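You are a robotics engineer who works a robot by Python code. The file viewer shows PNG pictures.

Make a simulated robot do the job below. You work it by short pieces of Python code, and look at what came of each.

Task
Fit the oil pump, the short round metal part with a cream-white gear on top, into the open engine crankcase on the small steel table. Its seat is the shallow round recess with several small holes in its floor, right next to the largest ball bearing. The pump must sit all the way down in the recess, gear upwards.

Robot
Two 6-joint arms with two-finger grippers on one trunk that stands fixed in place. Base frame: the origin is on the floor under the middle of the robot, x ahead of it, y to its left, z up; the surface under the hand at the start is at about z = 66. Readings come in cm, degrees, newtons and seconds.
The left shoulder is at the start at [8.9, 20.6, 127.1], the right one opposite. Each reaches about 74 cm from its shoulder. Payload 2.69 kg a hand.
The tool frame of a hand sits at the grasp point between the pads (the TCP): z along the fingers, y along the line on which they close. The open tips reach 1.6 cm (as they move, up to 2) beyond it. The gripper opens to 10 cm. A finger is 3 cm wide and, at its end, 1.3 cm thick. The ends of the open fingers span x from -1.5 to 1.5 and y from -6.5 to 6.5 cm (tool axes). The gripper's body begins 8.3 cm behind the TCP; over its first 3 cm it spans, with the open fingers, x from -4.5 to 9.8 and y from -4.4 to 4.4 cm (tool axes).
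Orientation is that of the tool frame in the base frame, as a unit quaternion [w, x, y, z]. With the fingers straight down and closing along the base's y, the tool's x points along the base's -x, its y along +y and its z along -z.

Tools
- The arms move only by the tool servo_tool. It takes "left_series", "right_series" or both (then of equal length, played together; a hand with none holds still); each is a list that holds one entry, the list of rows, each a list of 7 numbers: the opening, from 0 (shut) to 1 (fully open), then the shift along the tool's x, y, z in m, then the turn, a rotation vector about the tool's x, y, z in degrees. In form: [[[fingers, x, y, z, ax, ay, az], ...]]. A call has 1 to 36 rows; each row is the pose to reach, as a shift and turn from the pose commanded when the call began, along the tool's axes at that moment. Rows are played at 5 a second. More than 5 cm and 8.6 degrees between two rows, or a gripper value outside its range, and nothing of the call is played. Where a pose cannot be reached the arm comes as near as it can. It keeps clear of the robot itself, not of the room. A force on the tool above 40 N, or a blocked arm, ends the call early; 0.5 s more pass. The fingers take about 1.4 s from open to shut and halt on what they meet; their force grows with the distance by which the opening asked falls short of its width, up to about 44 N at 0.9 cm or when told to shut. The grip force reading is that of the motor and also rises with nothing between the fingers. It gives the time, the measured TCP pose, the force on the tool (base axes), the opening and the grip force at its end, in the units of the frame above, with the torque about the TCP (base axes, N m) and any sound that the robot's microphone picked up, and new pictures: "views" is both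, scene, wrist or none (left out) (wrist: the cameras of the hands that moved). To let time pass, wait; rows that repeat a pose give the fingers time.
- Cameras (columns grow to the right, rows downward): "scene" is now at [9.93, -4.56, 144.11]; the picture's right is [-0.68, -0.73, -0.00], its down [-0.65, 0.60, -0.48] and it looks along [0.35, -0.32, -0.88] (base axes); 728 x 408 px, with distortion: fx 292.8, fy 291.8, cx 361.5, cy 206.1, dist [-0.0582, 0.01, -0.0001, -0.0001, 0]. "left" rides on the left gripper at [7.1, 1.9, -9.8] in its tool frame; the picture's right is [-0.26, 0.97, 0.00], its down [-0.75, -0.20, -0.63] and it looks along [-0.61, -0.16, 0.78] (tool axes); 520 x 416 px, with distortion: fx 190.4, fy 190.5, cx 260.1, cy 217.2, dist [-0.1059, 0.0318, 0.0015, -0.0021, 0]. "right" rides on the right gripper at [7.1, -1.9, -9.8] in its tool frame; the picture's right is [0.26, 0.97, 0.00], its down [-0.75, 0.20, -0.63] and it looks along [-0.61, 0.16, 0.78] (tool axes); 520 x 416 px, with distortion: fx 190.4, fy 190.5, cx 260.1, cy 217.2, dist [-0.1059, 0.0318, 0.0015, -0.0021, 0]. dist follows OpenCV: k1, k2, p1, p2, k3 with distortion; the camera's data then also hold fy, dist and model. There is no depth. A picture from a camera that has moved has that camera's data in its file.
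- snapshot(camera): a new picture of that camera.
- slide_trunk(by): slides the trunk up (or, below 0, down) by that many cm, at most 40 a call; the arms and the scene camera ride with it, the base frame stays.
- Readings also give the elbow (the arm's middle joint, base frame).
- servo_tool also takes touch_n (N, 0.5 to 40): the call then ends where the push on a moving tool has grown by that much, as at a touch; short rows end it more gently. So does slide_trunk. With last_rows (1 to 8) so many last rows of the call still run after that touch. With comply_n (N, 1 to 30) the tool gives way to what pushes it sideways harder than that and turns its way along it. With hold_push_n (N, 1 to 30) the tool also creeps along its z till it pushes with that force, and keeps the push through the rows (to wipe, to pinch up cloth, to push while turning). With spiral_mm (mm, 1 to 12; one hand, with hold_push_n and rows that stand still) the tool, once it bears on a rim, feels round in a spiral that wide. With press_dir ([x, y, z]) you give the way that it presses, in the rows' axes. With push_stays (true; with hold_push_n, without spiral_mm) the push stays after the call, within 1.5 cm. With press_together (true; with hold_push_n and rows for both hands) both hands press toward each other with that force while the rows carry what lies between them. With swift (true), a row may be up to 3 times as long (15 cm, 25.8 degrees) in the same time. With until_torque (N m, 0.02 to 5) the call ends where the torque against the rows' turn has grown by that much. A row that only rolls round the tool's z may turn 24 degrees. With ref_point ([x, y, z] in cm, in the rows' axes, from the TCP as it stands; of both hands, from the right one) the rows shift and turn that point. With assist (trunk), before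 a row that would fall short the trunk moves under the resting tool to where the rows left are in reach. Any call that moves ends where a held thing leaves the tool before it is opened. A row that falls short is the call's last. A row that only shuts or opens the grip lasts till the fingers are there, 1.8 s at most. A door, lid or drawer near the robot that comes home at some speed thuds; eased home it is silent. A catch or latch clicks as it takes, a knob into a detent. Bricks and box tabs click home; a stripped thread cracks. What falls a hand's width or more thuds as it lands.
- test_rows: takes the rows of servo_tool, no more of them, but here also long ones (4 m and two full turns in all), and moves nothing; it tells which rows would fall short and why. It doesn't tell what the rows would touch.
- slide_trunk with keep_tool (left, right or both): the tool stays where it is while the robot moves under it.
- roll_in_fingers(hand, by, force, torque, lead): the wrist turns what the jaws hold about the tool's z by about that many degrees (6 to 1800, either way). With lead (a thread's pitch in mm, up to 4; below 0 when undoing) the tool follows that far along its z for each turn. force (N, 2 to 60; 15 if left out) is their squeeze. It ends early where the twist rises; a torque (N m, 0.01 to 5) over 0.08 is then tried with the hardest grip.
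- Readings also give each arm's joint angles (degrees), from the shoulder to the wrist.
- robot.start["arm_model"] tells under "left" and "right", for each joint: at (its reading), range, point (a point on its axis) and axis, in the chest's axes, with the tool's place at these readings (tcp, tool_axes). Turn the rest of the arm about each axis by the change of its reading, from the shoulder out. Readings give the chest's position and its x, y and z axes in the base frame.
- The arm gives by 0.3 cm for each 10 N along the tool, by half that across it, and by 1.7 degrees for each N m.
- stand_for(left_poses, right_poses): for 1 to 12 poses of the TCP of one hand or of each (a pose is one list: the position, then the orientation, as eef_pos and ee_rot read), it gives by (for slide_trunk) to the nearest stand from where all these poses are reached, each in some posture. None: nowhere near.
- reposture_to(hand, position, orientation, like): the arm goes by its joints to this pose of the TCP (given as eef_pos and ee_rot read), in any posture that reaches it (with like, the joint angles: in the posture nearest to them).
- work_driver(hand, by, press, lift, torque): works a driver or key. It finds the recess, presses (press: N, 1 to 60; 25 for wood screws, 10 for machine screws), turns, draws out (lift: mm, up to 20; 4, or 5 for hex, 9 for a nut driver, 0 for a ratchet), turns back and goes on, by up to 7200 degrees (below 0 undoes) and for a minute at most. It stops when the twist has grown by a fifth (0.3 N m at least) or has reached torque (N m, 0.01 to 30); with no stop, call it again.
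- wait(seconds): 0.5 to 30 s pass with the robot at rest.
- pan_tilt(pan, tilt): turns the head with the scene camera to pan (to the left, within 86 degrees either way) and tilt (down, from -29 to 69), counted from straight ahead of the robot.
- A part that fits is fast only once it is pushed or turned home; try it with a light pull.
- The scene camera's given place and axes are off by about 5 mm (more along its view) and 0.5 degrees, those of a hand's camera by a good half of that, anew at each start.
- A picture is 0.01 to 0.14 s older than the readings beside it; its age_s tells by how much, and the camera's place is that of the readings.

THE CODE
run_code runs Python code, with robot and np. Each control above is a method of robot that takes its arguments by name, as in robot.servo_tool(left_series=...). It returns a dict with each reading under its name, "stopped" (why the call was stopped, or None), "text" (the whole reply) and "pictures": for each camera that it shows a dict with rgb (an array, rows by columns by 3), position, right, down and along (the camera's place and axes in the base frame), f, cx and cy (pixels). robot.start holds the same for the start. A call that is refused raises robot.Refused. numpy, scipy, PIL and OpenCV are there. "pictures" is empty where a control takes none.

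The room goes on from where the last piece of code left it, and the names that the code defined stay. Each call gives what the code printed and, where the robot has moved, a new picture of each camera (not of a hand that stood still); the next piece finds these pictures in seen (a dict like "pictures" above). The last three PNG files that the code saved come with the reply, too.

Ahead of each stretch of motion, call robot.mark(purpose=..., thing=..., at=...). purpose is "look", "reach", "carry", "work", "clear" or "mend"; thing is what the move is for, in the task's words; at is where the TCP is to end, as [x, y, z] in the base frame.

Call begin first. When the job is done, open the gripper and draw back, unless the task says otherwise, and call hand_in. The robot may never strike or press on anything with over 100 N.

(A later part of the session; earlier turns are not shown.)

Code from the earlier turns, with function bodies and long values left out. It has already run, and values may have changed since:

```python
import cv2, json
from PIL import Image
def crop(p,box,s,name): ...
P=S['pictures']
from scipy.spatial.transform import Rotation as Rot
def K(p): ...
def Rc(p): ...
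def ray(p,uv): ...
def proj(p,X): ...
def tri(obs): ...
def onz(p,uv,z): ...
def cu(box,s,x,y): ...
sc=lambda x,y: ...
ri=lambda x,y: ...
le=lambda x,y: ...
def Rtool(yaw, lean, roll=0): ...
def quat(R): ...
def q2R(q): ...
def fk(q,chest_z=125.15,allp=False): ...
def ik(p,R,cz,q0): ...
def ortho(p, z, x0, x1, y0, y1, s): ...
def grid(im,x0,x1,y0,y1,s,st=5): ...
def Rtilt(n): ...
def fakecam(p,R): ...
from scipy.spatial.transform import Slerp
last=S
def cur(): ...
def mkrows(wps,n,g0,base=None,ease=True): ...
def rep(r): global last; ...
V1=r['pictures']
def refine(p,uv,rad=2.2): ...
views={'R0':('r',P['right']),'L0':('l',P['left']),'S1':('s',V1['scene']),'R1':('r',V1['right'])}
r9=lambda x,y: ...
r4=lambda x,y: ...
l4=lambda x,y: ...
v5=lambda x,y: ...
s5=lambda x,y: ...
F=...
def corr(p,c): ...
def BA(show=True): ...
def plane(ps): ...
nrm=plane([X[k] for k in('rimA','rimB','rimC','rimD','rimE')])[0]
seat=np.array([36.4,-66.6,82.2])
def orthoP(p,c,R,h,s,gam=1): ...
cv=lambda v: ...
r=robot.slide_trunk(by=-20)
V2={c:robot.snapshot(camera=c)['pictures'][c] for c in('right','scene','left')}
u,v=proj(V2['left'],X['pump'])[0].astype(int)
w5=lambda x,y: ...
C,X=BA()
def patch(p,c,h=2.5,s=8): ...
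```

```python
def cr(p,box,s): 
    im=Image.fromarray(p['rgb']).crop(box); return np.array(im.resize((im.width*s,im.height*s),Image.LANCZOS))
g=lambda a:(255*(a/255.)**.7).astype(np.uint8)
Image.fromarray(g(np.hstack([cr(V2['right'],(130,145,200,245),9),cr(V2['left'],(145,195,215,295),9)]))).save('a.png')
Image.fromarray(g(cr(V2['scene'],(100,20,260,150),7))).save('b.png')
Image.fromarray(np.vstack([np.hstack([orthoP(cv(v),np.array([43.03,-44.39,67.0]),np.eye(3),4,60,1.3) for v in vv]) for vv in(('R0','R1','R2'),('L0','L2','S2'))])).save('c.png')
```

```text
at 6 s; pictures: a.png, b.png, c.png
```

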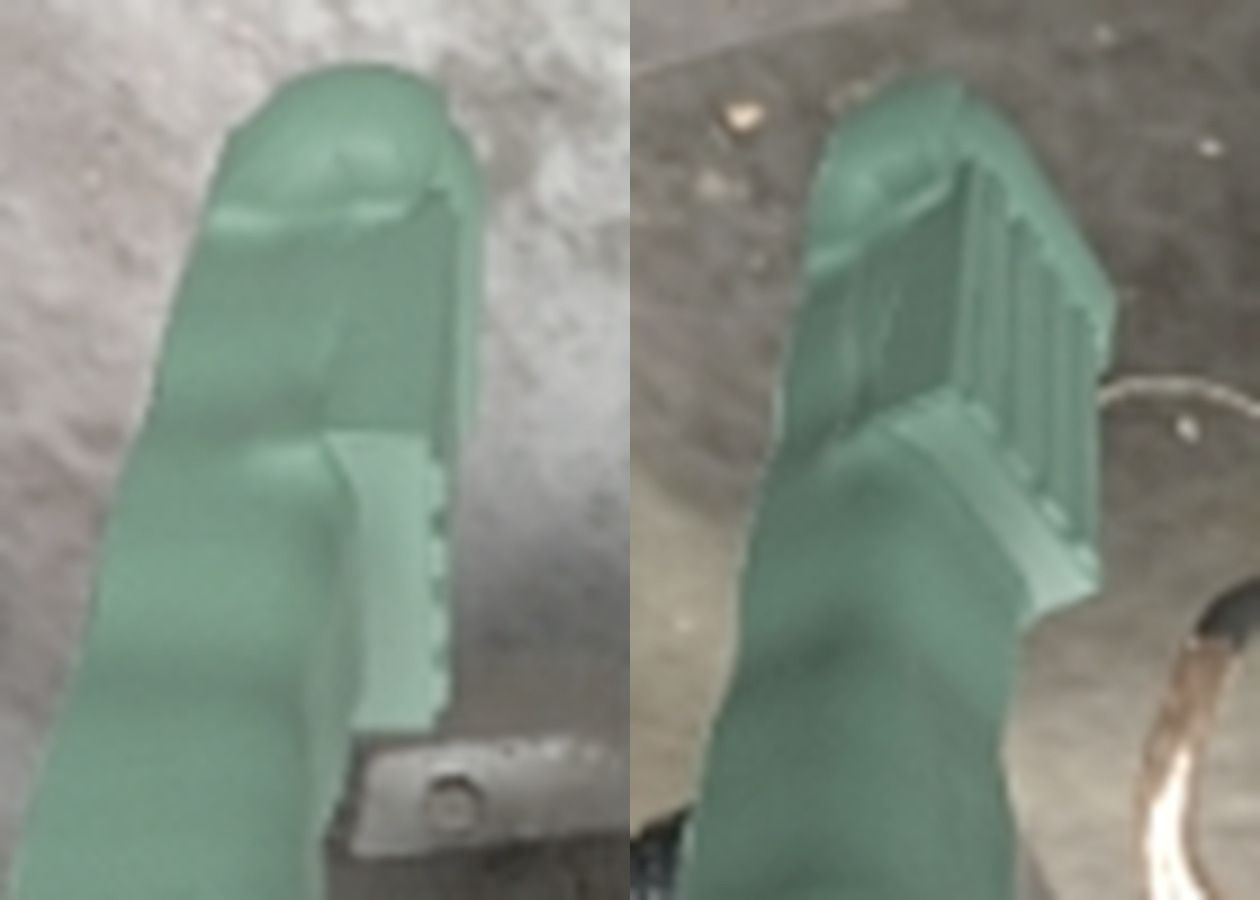

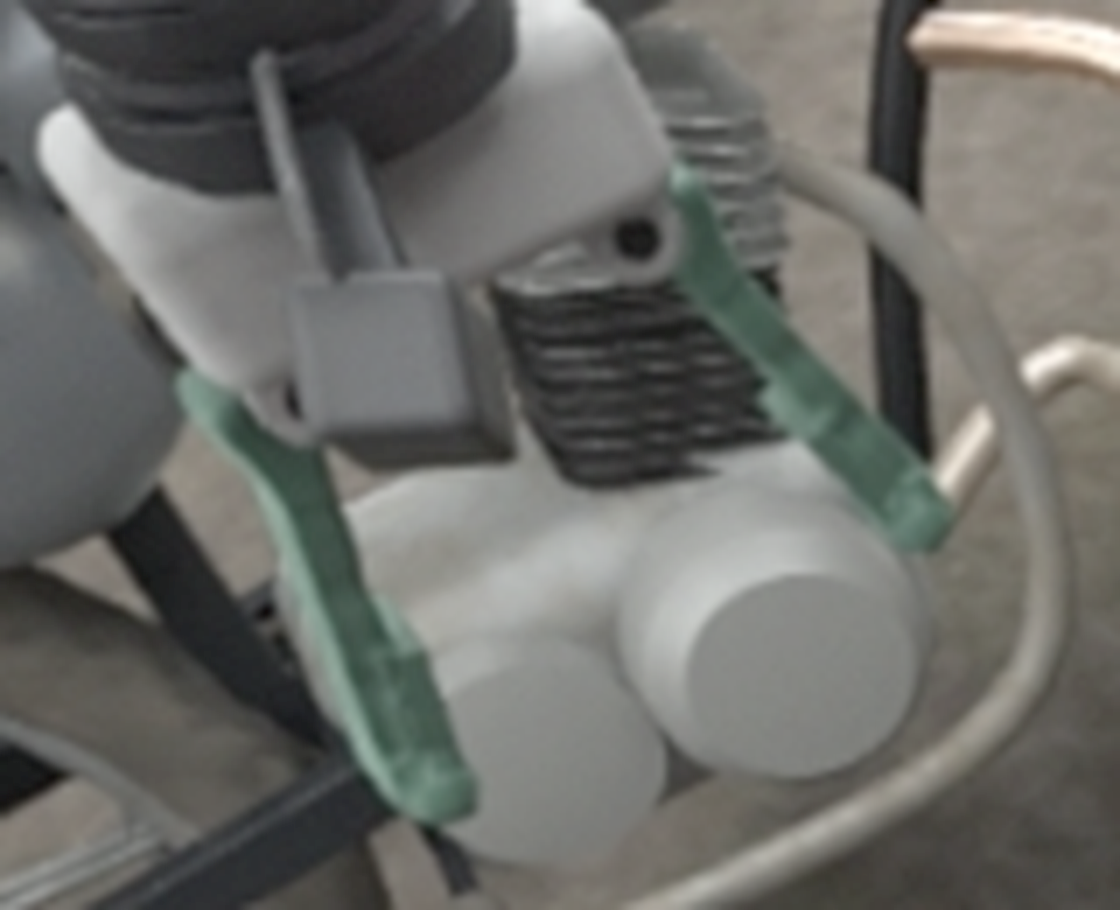

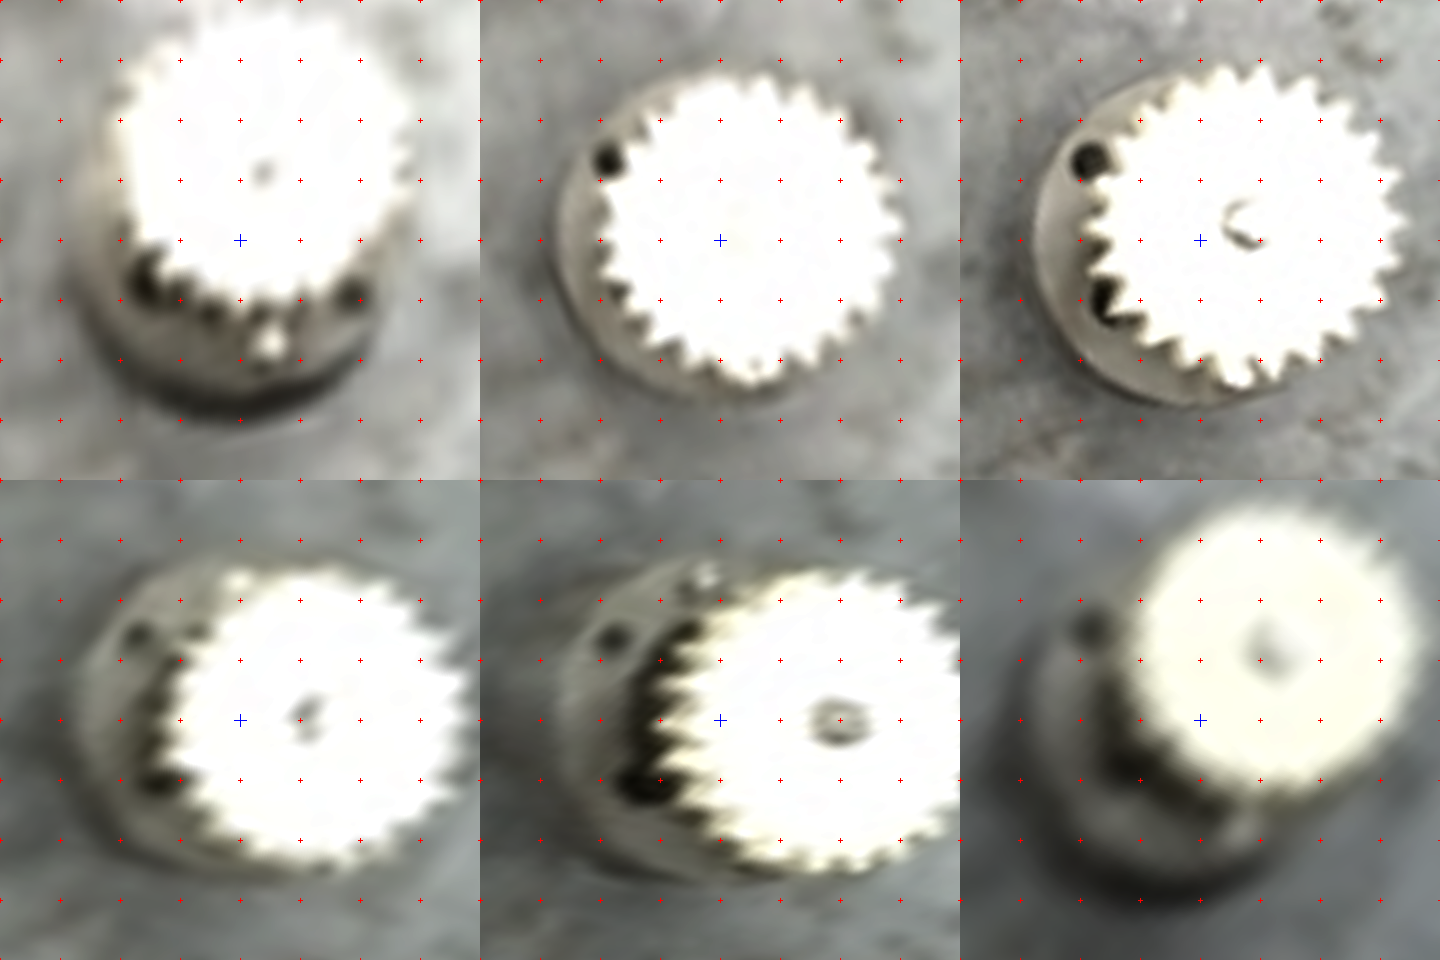

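```python
Rg=Rtool(-72,8);pg=np.array([43.03,-44.39,68.45])-Rg[:,2]*1.0
robot.mark(purpose="reach",thing="oil pump",at=pg.round(2).tolist())
rows=mkrows([(pg+[0,0,3.5],Rg,.75),(pg,Rg,.72)],9,1)
r=robot.servo_tool(right_series=[rows],views="both");rep(r);V3=r['pictures'];print(pg)
views.update(R3=('r',V3['right']))
print(proj(cv('R3'),X['pump']))
crop(V3['right'],(170,140,350,290),6,'a.png')
V3['left']=robot.snapshot(camera='left')['pictures']['left']
crop(V3['left'],(10,90,110,180),10,'b.png')
crop(V3['scene'],(350,90,430,160),12,'c.png')
```

```text
{'stopped': None, 'time_s': 8.7, 'right_eef_pos': [43.14, -44.24, 69.3], 'right_ee_rot': [0.056, 0.59, 0.805, -0.042], 'right_wrist_force': [-0.6, -0.3, 0.2], 'right_ft_torque': [-0.04, -0.02, -0.01], 'right_grip_width': 7.13, 'right_finger_force': 0.0, 'right_joint angles': [19.5, 49.7, 0.0, 74.2, -139.6, 95.0, -114.8], 'right_elbow': [18.44, -42.27, 88.55], "right joints allow a turn about the tool's z of": [280.0, -50.0], 'chest position': [0.03, -0.13, 105.1]}
[ 42.98699315 -44.25763852  69.44026807]
[[255.76789577 199.81019876]]
at 9 s; pictures: scene, right, a.png, b.png, c.png
```

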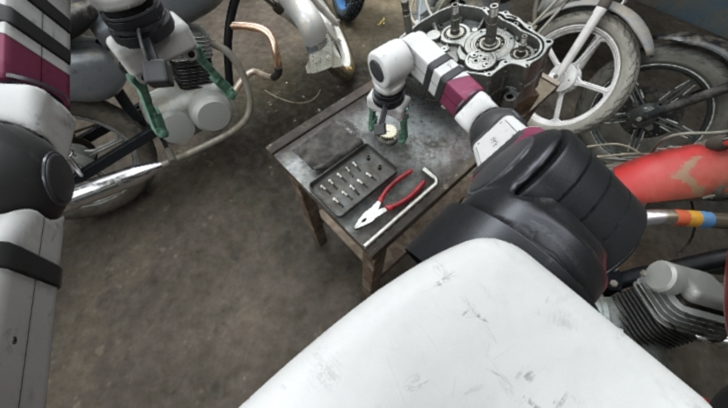

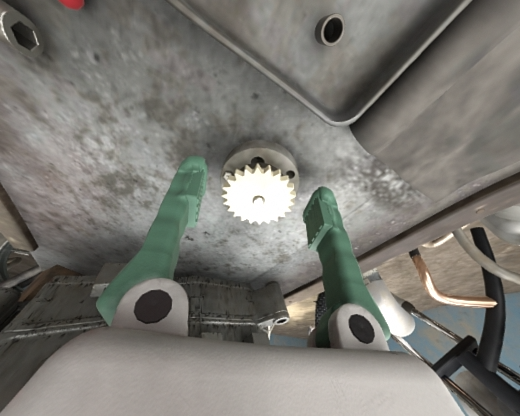

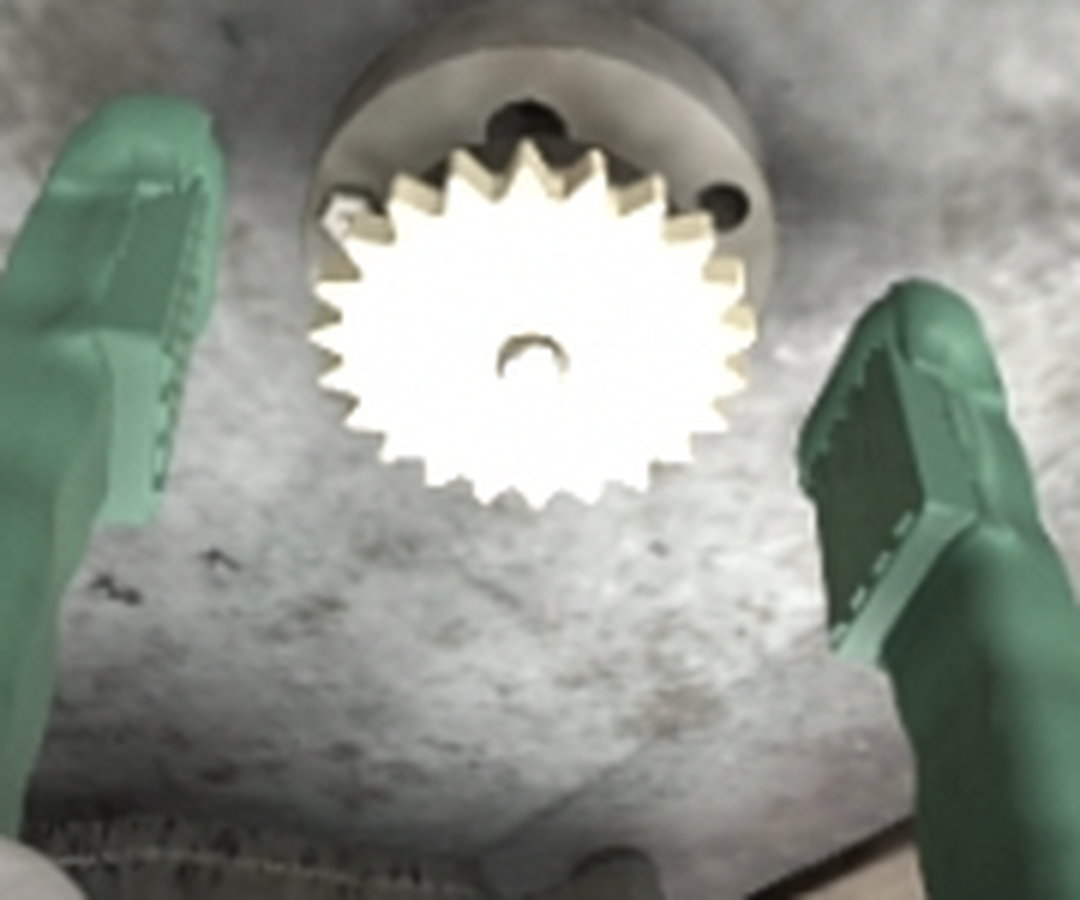

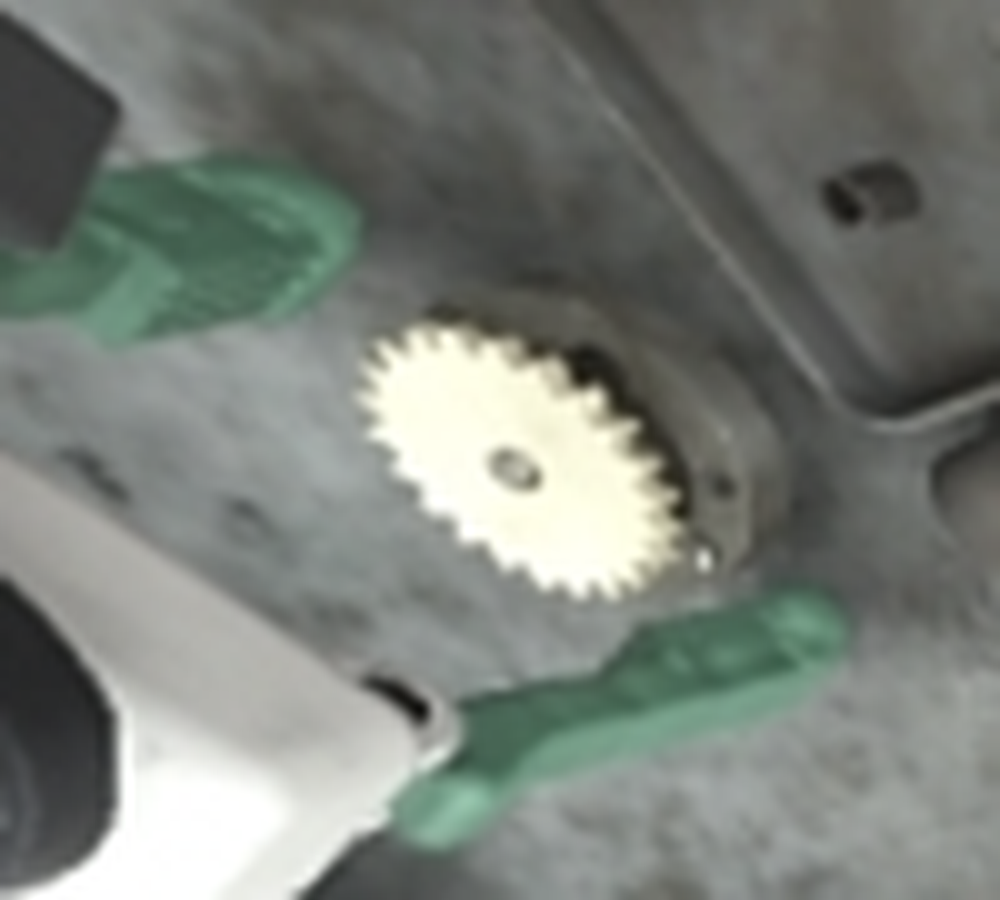

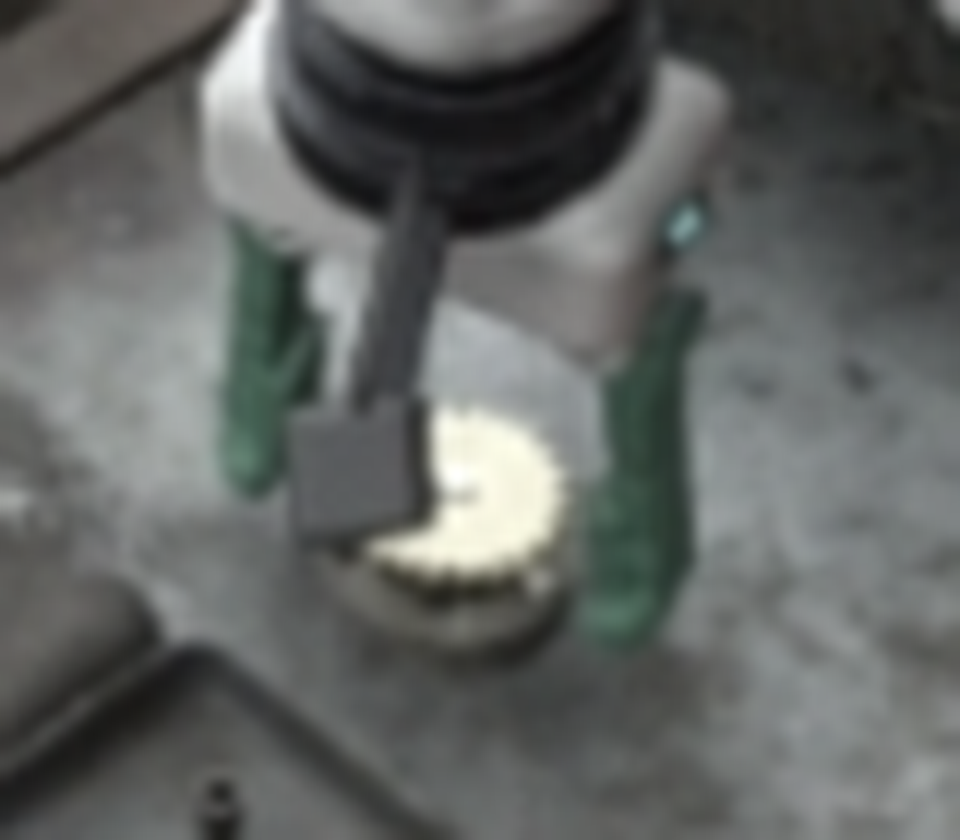

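```python
views.update(S3=('s',V3['scene']))
F['pump']['R3']=cu((170,140),6,533,367);F['phole']['R3']=cu((170,140),6,720,208);F['phole']['L2']=cu((10,90),10,724,485)
F['pump']['S2']=cu((370,116),24,432,350)
F.pop('nut1');F.pop('nut2');F['rimD'].pop('R0');F['h4'].pop('S1')
for k in('h1','h2','h3','h5','rimB','rimE','mtop','ctop','hex'):
    uv=proj(cv('S3'),X[k])[0];print(k,uv.round(1))
    if k in('h1','h2','h3','h5','mtop','ctop'):
        r_=refine(V3['scene'],tuple(uv))
        if r_!=tuple(uv): F[k]['S3']=r_
C,X=BA()
p3,R3=cur();print('gear top in tool',R3.T@(X['pump']-p3))
def circ(c,n,rad,N=72):
    R=Rtilt(np.array(n)+[1e-9,0,0]);a=np.linspace(0,2*np.pi,N,endpoint=False);return np.array(c)+rad*(np.cos(a)[:,None]*R[:,0]+np.sin(a)[:,None]*R[:,1])
def overlay(p,box,s,sets,gam=1):
    im=(255*(cr(p,box,s)/255.)**gam).astype(np.uint8)
    for W,col in sets:
        for uv in proj(p,W): cv2.circle(im,(int((uv[0]-box[0]+.5)*s),int((uv[1]-box[1]+.5)*s)),1,col,-1)
    return im
c=X['pump'];up=[0,0,1]
sets=[(circ(c,up,2.45),(255,0,0)),(circ([c[0],c[1],X['phole'][2]],up,2.72),(0,0,255)),(circ([c[0],c[1],66.2],up,2.72),(0,255,0))]
Image.fromarray(overlay(cv('R3'),(205,130,315,235),9,sets)).save('a.png')
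Image.fromarray(overlay(corr(V3['left'],C[1]),(35,105,100,160),14,sets,.7)).save('b.png')
crop(V3['scene'],(410,0,560,110),8,'c.png')
```

```text
h1 [485.8  63.3]
h2 [484.   58.5]
h3 [475.2  60.1]
h5 [473.7  54.3]
rimB [488.6  73.2]
rimE [455.5   3.9]
mtop [454.4   4. ]
ctop [491.6   4.4]
hex [443.8  47.9]
[[-0.05  0.22  0.29 -0.11  0.19 -0.17]
 [ 0.15 -0.29 -0.35  0.2   0.07  0.01]
 [-0.06  0.19 -0.73 -0.35  0.17 -0.06]] [0.06 0.15 0.17 0.08 0.1  0.12]
h1 [ 34.46 -66.61  82.02] [0.08 0.1  0.24] {'R0': 0.2, 'R1': 0.1, 'S1': 0.2, 'S3': 0.1}
h2 [ 35.87 -67.96  81.9 ] [0.08 0.11 0.24] {'R0': 0.1, 'R1': 0.1, 'S1': 0.2, 'S3': 0.1}
h3 [ 37.23 -66.61  81.37] [0.08 0.11 0.24] {'R0': 0.0, 'R1': 0.0, 'S1': 0.2, 'S3': 0.1}
h4 [ 37.33 -68.6   81.74] [0.09 0.12 0.25] {'R0': 0.1, 'R1': 0.1}
h5 [ 38.54 -67.64  81.7 ] [0.09 0.12 0.24] {'R0': 0.1, 'R1': 0.2, 'S1': 0.4, 'S3': 0.5}
blue [ 43.71 -65.56  78.61] [0.07 0.09 0.22] {'R0': 0.1, 'R1': 0.2, 'S1': 0.1, 'L0': 0.1, 'R2': 0.2}
boss [ 39.9  -64.42  79.21] [0.07 0.1  0.23] {'R0': 0.1, 'R1': 0.4, 'L0': 0.1}
rimA [ 38.55 -59.98  81.16] [0.06 0.08 0.22] {'R0': 0.1, 'R1': 0.1, 'S1': 0.1, 'L0': 0.0}
rimB [ 31.52 -62.91  82.81] [0.34 0.66 0.74] {'R0': 0.1, 'S1': 0.2}
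rimC [ 45.87 -58.61  79.8 ] [0.06 0.09 0.22] {'R0': 0.3, 'R1': 0.2, 'S1': 0.6, 'L0': 0.0, 'R2': 0.3}
rimD [ 53.5  -58.53  78.74] [0.08 0.12 0.23] {'R1': 0.2, 'S1': 0.1, 'L0': 0.0, 'R2': 0.2}
hex [ 46.99 -67.58  79.27] [0.08 0.1  0.23] {'R0': 0.1, 'R1': 0.0, 'S1': 0.1, 'L0': 0.1, 'R2': 0.1}
rimE [ 53.75 -79.25  83.74] [0.12 0.17 0.24] {'R0': 0.1, 'R1': 0.3, 'S1': 0.2, 'L0': 0.3}
lug [ 55.31 -58.08  71.25] [0.1  0.15 0.26] {'R1': 0.3, 'S1': 0.2, 'L0': 0.4, 'R2': 0.2}
mtop [ 48.98 -70.67  88.26] [0.12 0.15 0.24] {'R0': 0.2, 'R1': 0.4, 'S1': 0.2, 'S3': 0.1}
ctop [ 39.57 -69.84  92.1 ] [0.09 0.21 0.25] {'R1': 0.2, 'S1': 0.3}
pump [ 42.98 -44.21  69.  ] [0.06 0.07 0.22] {'R0': 1.0, 'L0': 0.5, 'S1': 0.4, 'R2': 0.6, 'L2': 0.0, 'R3': 0.6, 'S2': 0.2}
phole [ 44.24 -42.38  67.24] [0.06 0.06 0.22] {'R2': 0.7, 'R1': 0.1, 'L0': 0.3, 'R3': 0.2, 'L2': 0.2}
gear top in tool [ 0.11303361 -0.14358963  0.28731955]
at 9 s; pictures: a.png, b.png, c.png
```

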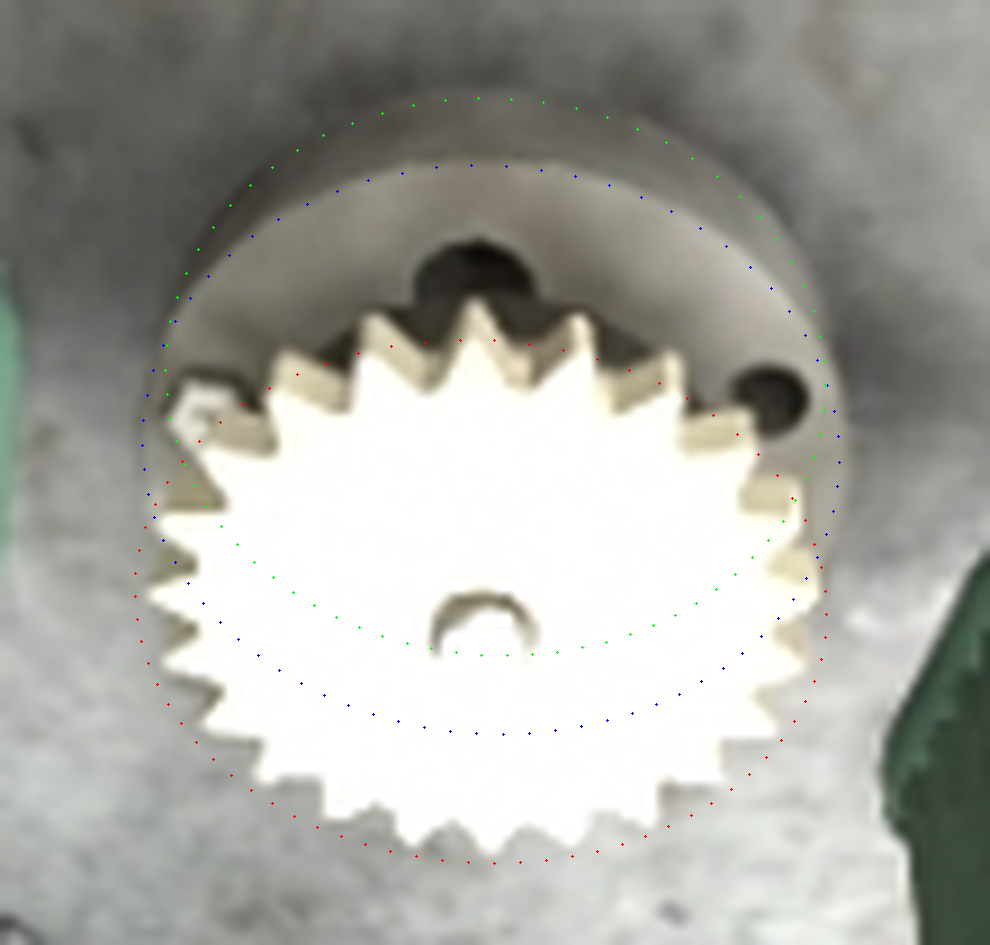

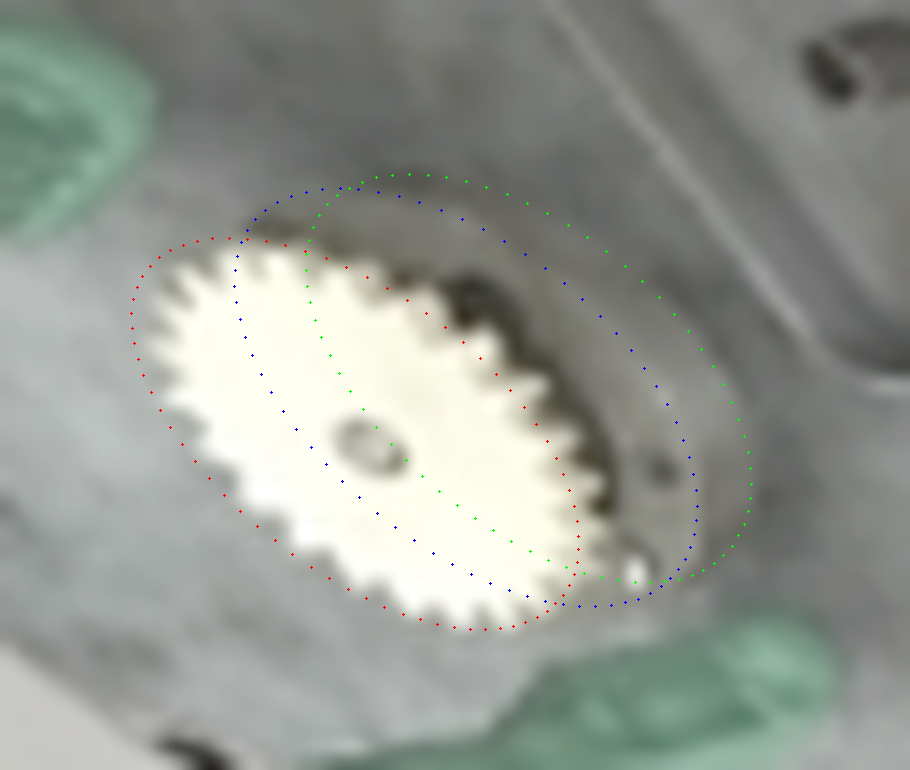

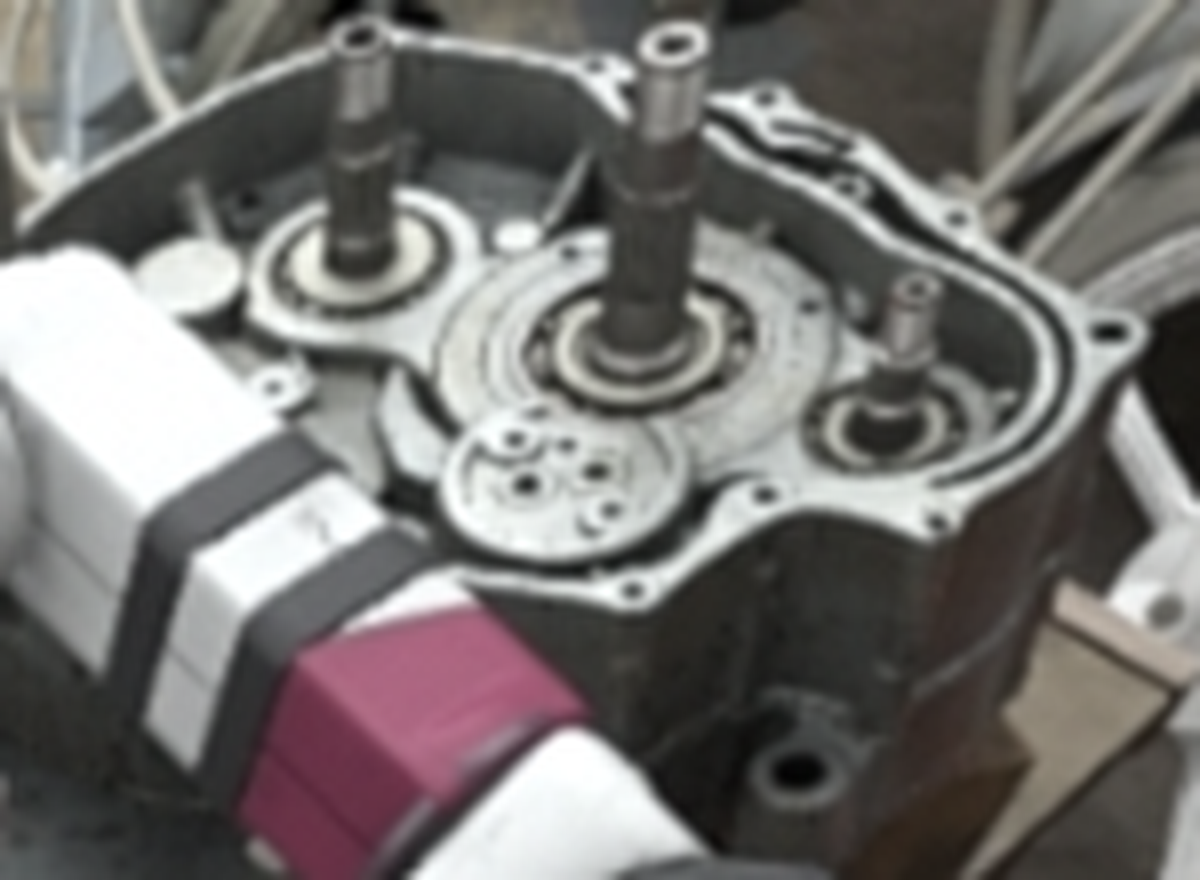

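```python
d=(R3.T@np.array([0,0,.25])+[0.1,-.12,0])/100
rows=[[g_]+d.tolist()+[0,0,0] for g_ in(.65,.58,.39,.39,.39)]
r=robot.servo_tool(right_series=[rows],views="both");rep(r);V4=r['pictures']
crop(V4['right'],(170,130,350,280),6,'a.png')
V4['left']=robot.snapshot(camera='left')['pictures']['left']
Image.fromarray(g(cr(V4['left'],(10,90,110,180),10))).save('b.png')
crop(V4['scene'],(350,90,430,160),12,'c.png')
```

```text
{'stopped': None, 'time_s': 10.4, 'right_eef_pos': [43.16, -44.22, 69.59], 'right_ee_rot': [0.056, 0.589, 0.805, -0.042], 'right_wrist_force': [0.3, -0.3, -0.1], 'right_mean force': [0.19, -0.03, -0.23], 'right_ft_torque': [-0.02, 0.04, -0.03], 'right_grip_width': 4.81, 'right_finger_force': 32.5, 'right_joint angles': [19.5, 50.0, 0.0, 74.8, -139.3, 95.5, -114.5], 'right_elbow': [18.22, -42.39, 88.77], "right joints allow a turn about the tool's z of": [280.0, -50.0], 'chest position': [0.03, -0.14, 105.1]}
at 10 s; pictures: scene, right, a.png, b.png, c.png
```

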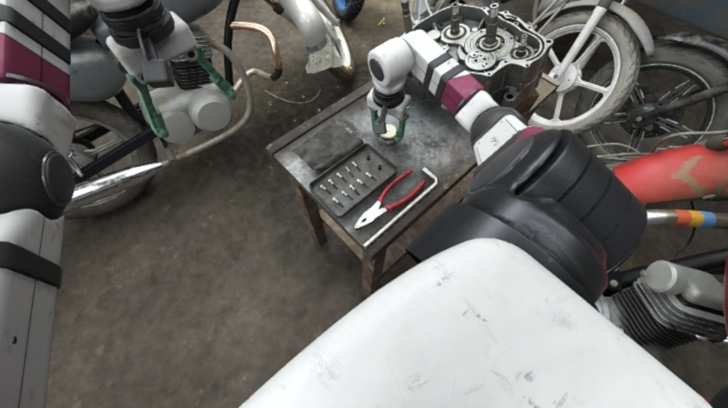

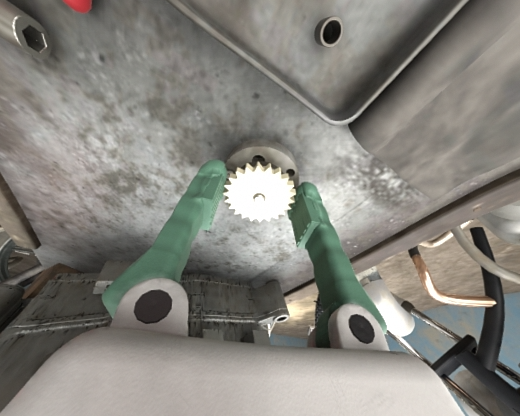

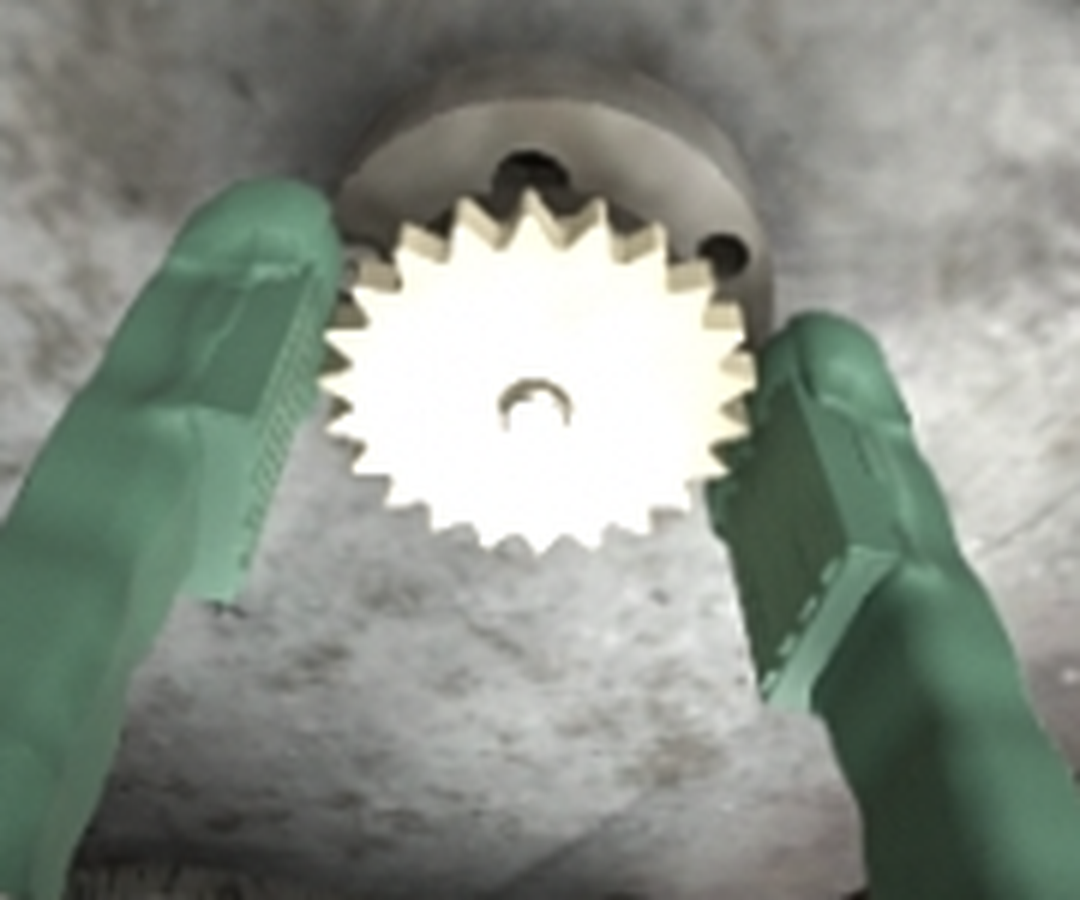

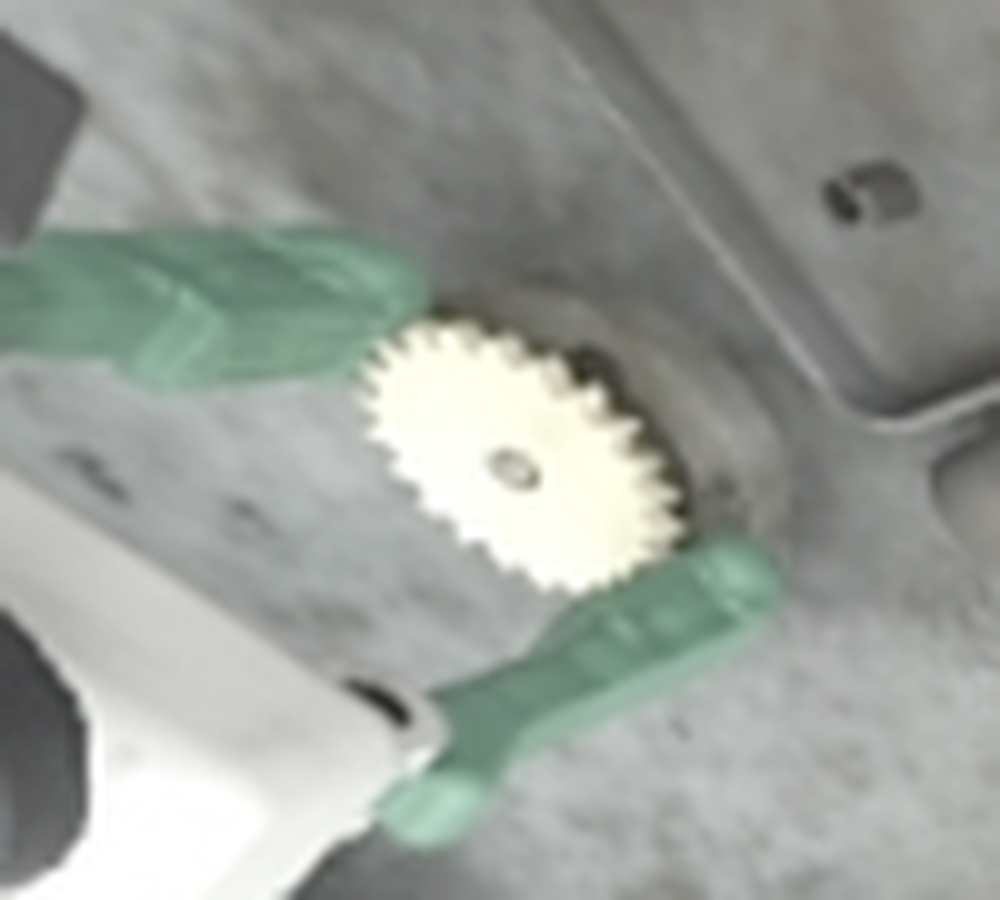

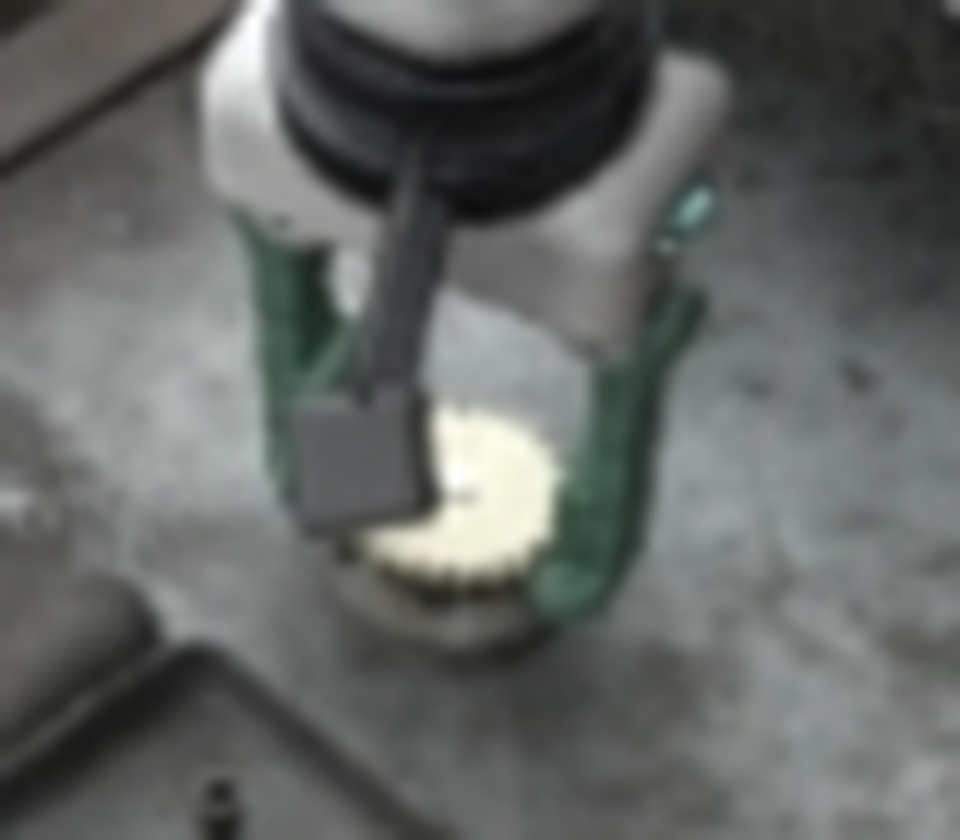

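```python
s8=lambda x,y:refine(V3['scene'],cu((410,0),8,x,y),1.8)
F['rimB']['S3']=s8(631,590);F['ctop']['S3']=s8(674,45);F['h4']['S3']=s8(566,444);F['hex']['S3']=s8(273,387)
F['rimF']={'S3':s8(765,495),'R0':refine(P['right'],r9(55,45),4.5),'S1':refine(V1['scene'],s5(581,427))}
F['rimJ']={'S3':s8(595,66),'R1':refine(V1['right'],v5(577,598),1.5)}
F['rimH']={'S3':s8(957,218),'R1':refine(V1['right'],v5(307,554),1.5)}
F['bh1']={'S3':s8(570,252),'R1':refine(V1['right'],v5(538,491))}
F['bh2']={'S3':s8(808,305),'R1':refine(V1['right'],v5(375,489))}
C,X=BA()
pl=plane([X[k] for k in X if k.startswith('rim')]);print(pl);nrm=pl[0]
print({k:round(float(X[k]@nrm),2) for k in X})
p4,R4=cur()
botT=R4.T@(np.array([X['pump'][0],X['pump'][1],66.2])-p4);axT=R4.T@np.array([0,0,1.]);print(botT,axT)
seat=(X['h1']+X['h5'])/2;Rs=Rtilt(nrm)@R4
hover=seat+7*nrm-Rs@botT;print(seat,hover)
sl=Slerp([0,1],Rot.from_matrix([R4,Rs]))
wps=[([43,-44.6,75],R4,.39),([41.8,-50.5,86],sl(.6).as_matrix(),.39),([39.7,-58,91.2],sl(.9).as_matrix(),.39),(hover,Rs,.39)]
q=last['right_joint angles']
for w in wps: q,e=ik(np.array(w[0]),w[1],105.1,q);print(q,e)
rows=mkrows(wps,18,.39);print(robot.test_rows(right_series=[rows])['text'])
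```

```text
[[-0.06  0.23  0.3  -0.1   0.2  -0.17]
 [ 0.13 -0.29 -0.36  0.21  0.09  0.01]
 [-0.12  0.17 -0.69 -0.36  0.21 -0.04]] [0.06 0.15 0.17 0.08 0.1  0.12]
h1 [ 34.46 -66.6   82.02] [0.07 0.1  0.24] {'R0': 0.1, 'R1': 0.2, 'S1': 0.2, 'S3': 0.1}
h2 [ 35.87 -67.96  81.9 ] [0.08 0.11 0.24] {'R0': 0.1, 'R1': 0.1, 'S1': 0.2, 'S3': 0.1}
h3 [ 37.23 -66.6   81.37] [0.08 0.11 0.24] {'R0': 0.0, 'R1': 0.0, 'S1': 0.2, 'S3': 0.1}
h4 [ 37.33 -68.59  81.75] [0.09 0.12 0.24] {'R0': 0.0, 'R1': 0.1, 'S3': 0.1}
h5 [ 38.53 -67.63  81.71] [0.09 0.12 0.24] {'R0': 0.1, 'R1': 0.2, 'S1': 0.4, 'S3': 0.6}
blue [ 43.7  -65.56  78.61] [0.07 0.09 0.22] {'R0': 0.1, 'R1': 0.2, 'S1': 0.1, 'L0': 0.1, 'R2': 0.2}
boss [ 39.89 -64.41  79.22] [0.07 0.1  0.23] {'R0': 0.1, 'R1': 0.4, 'L0': 0.1}
rimA [ 38.55 -59.98  81.17] [0.06 0.08 0.22] {'R0': 0.1, 'R1': 0.1, 'S1': 0.1, 'L0': 0.0}
rimB [ 31.55 -62.95  82.77] [0.13 0.25 0.32] {'R0': 0.1, 'S1': 0.1, 'S3': 0.1}
rimC [ 45.87 -58.61  79.8 ] [0.06 0.09 0.22] {'R0': 0.3, 'R1': 0.2, 'S1': 0.5, 'L0': 0.0, 'R2': 0.4}
rimD [ 53.49 -58.53  78.73] [0.08 0.12 0.23] {'R1': 0.2, 'S1': 0.1, 'L0': 0.0, 'R2': 0.1}
hex [ 46.98 -67.56  79.28] [0.08 0.1  0.22] {'R0': 0.1, 'R1': 0.1, 'S1': 0.1, 'L0': 0.1, 'R2': 0.1, 'S3': 0.2}
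rimE [ 53.74 -79.24  83.74] [0.12 0.17 0.24] {'R0': 0.1, 'R1': 0.3, 'S1': 0.2, 'L0': 0.3}
lug [ 55.3  -58.08  71.25] [0.1  0.15 0.26] {'R1': 0.3, 'S1': 0.2, 'L0': 0.4, 'R2': 0.2}
mtop [ 48.97 -70.66  88.27] [0.12 0.15 0.24] {'R0': 0.2, 'R1': 0.4, 'S1': 0.3, 'S3': 0.1}
ctop [ 39.54 -70.51  91.75] [0.09 0.27 0.25] {'R1': 0.3, 'S1': 1.2, 'S3': 0.7}
pump [ 42.97 -44.22  69.01] [0.06 0.07 0.22] {'R0': 0.9, 'L0': 0.5, 'S1': 0.4, 'R2': 0.6, 'L2': 0.0, 'R3': 0.5, 'S2': 0.2}
phole [ 44.23 -42.38  67.25] [0.06 0.06 0.22] {'R2': 0.7, 'R1': 0.1, 'L0': 0.3, 'R3': 0.2, 'L2': 0.2}
rimF [ 30.84 -67.65  83.96] [0.15 0.33 0.35] {'S3': 0.2, 'R0': 0.2, 'S1': 0.3}
rimJ [ 46.15 -80.49  85.32] [0.15 0.37 0.3 ] {'S3': 0.0, 'R1': 0.0}
rimH [ 32.92 -79.08  86.76] [0.11 0.23 0.25] {'S3': 0.1, 'R1': 0.1}
bh1 [ 42.63 -75.69  82.58] [0.12 0.29 0.29] {'S3': 0.0, 'R1': 0.0}
bh2 [ 35.15 -76.94  83.81] [0.1  0.24 0.26] {'S3': 0.2, 'R1': 0.2}
(array([0.13106492, 0.24133898, 0.96154952]), array([ 41.63793325, -68.3157167 ,  82.78201438]), array([ 0.06, -0.04,  0.03,  0.02, -0.13, -0.12,  0.1 ,  0.08]))
{'h1': 67.31, 'h2': 67.05, 'h3': 67.05, 'h4': 66.94, 'h5': 67.3, 'blue': 65.49, 'boss': 65.86, 'rimA': 68.63, 'rimB': 68.53, 'rimC': 68.6, 'rimD': 68.59, 'hex': 66.08, 'rimE': 68.44, 'lug': 61.74, 'mtop': 74.24, 'ctop': 76.39, 'pump': 61.31, 'phole': 60.23, 'rimF': 68.45, 'rimJ': 68.67, 'rimH': 68.65, 'bh1': 66.73, 'bh2': 66.62}
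[ 0.5327505  -0.17097818  3.34870223] [-0.13965751 -0.00165225 -0.99019849]
[ 36.49655617 -67.11422823  81.86365566] [ 38.04316042 -64.6132476   91.83059975]
[  21.9   55.8    0.    79.1 -133.6  102.  -112. ] 0.0
[  31.3   67.8    0.    77.3 -133.4  115.  -118.7] 0.05
[  35.    76.6    0.    66.3 -135.9  113.8 -132.6] 0.0
[  37.7   79.5    0.    51.3 -140.6  105.7 -145.9] 0.0
every row is in reach
at 10 s; pictures: scene
```

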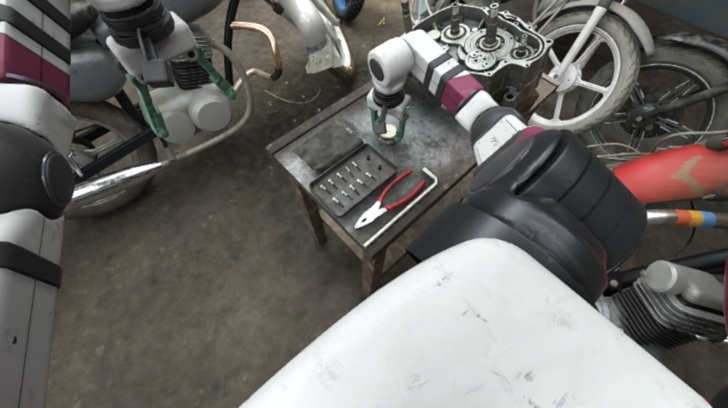

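```python
wps=[([43.1,-44.4,72.5],R4,.39),([42.8,-46.5,78.5],sl(.35).as_matrix(),.39),([41.8,-51.5,85.3],sl(.85).as_matrix(),.39),([39.8,-58.5,90.5],Rs,.39),(hover,Rs,.39)]
rows=mkrows(wps,18,.39);t=robot.test_rows(right_series=[rows])['text'];print(t)
assert 'every row' in t
robot.mark(purpose="carry",thing="oil pump",at=(seat-Rs@botT).round(2).tolist())
r=robot.servo_tool(right_series=[rows],views="both");rep(r);V5=r['pictures']
V5['right']=robot.snapshot(camera='right')['pictures']['right'];V5['left']=robot.snapshot(camera='left')['pictures']['left']
views.update(R5=('r',V5['right']))
Image.fromarray(overlay(cv('R5'),(170,70,370,250),6,[(np.array([X[k] for k in X]),(255,0,0))],1.5)).save('a.png')
crop(V5['right'],(170,130,350,280),6,'b.png')
crop(V5['scene'],(410,0,560,110),8,'c.png')
```

```text
every row is in reach
{'stopped': None, 'time_s': 15.1, 'right_eef_pos': [37.82, -64.42, 91.74], 'right_ee_rot': [0.074, 0.572, 0.798, -0.177], 'right_wrist_force': [-0.6, 0.3, -1.6], 'right_ft_torque': [0.02, 0.0, 0.03], 'right_grip_width': 4.81, 'right_finger_force': 32.0, 'right_joint angles': [36.1, 80.4, 0.0, 52.7, -138.6, 105.7, -145.0], 'right_elbow': [17.92, -48.3, 104.47], "right joints allow a turn about the tool's z of": [310.0, -20.0], 'chest position': [0.01, -0.04, 105.17]}
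at 15 s; pictures: scene, right, a.png, b.png, c.png
```

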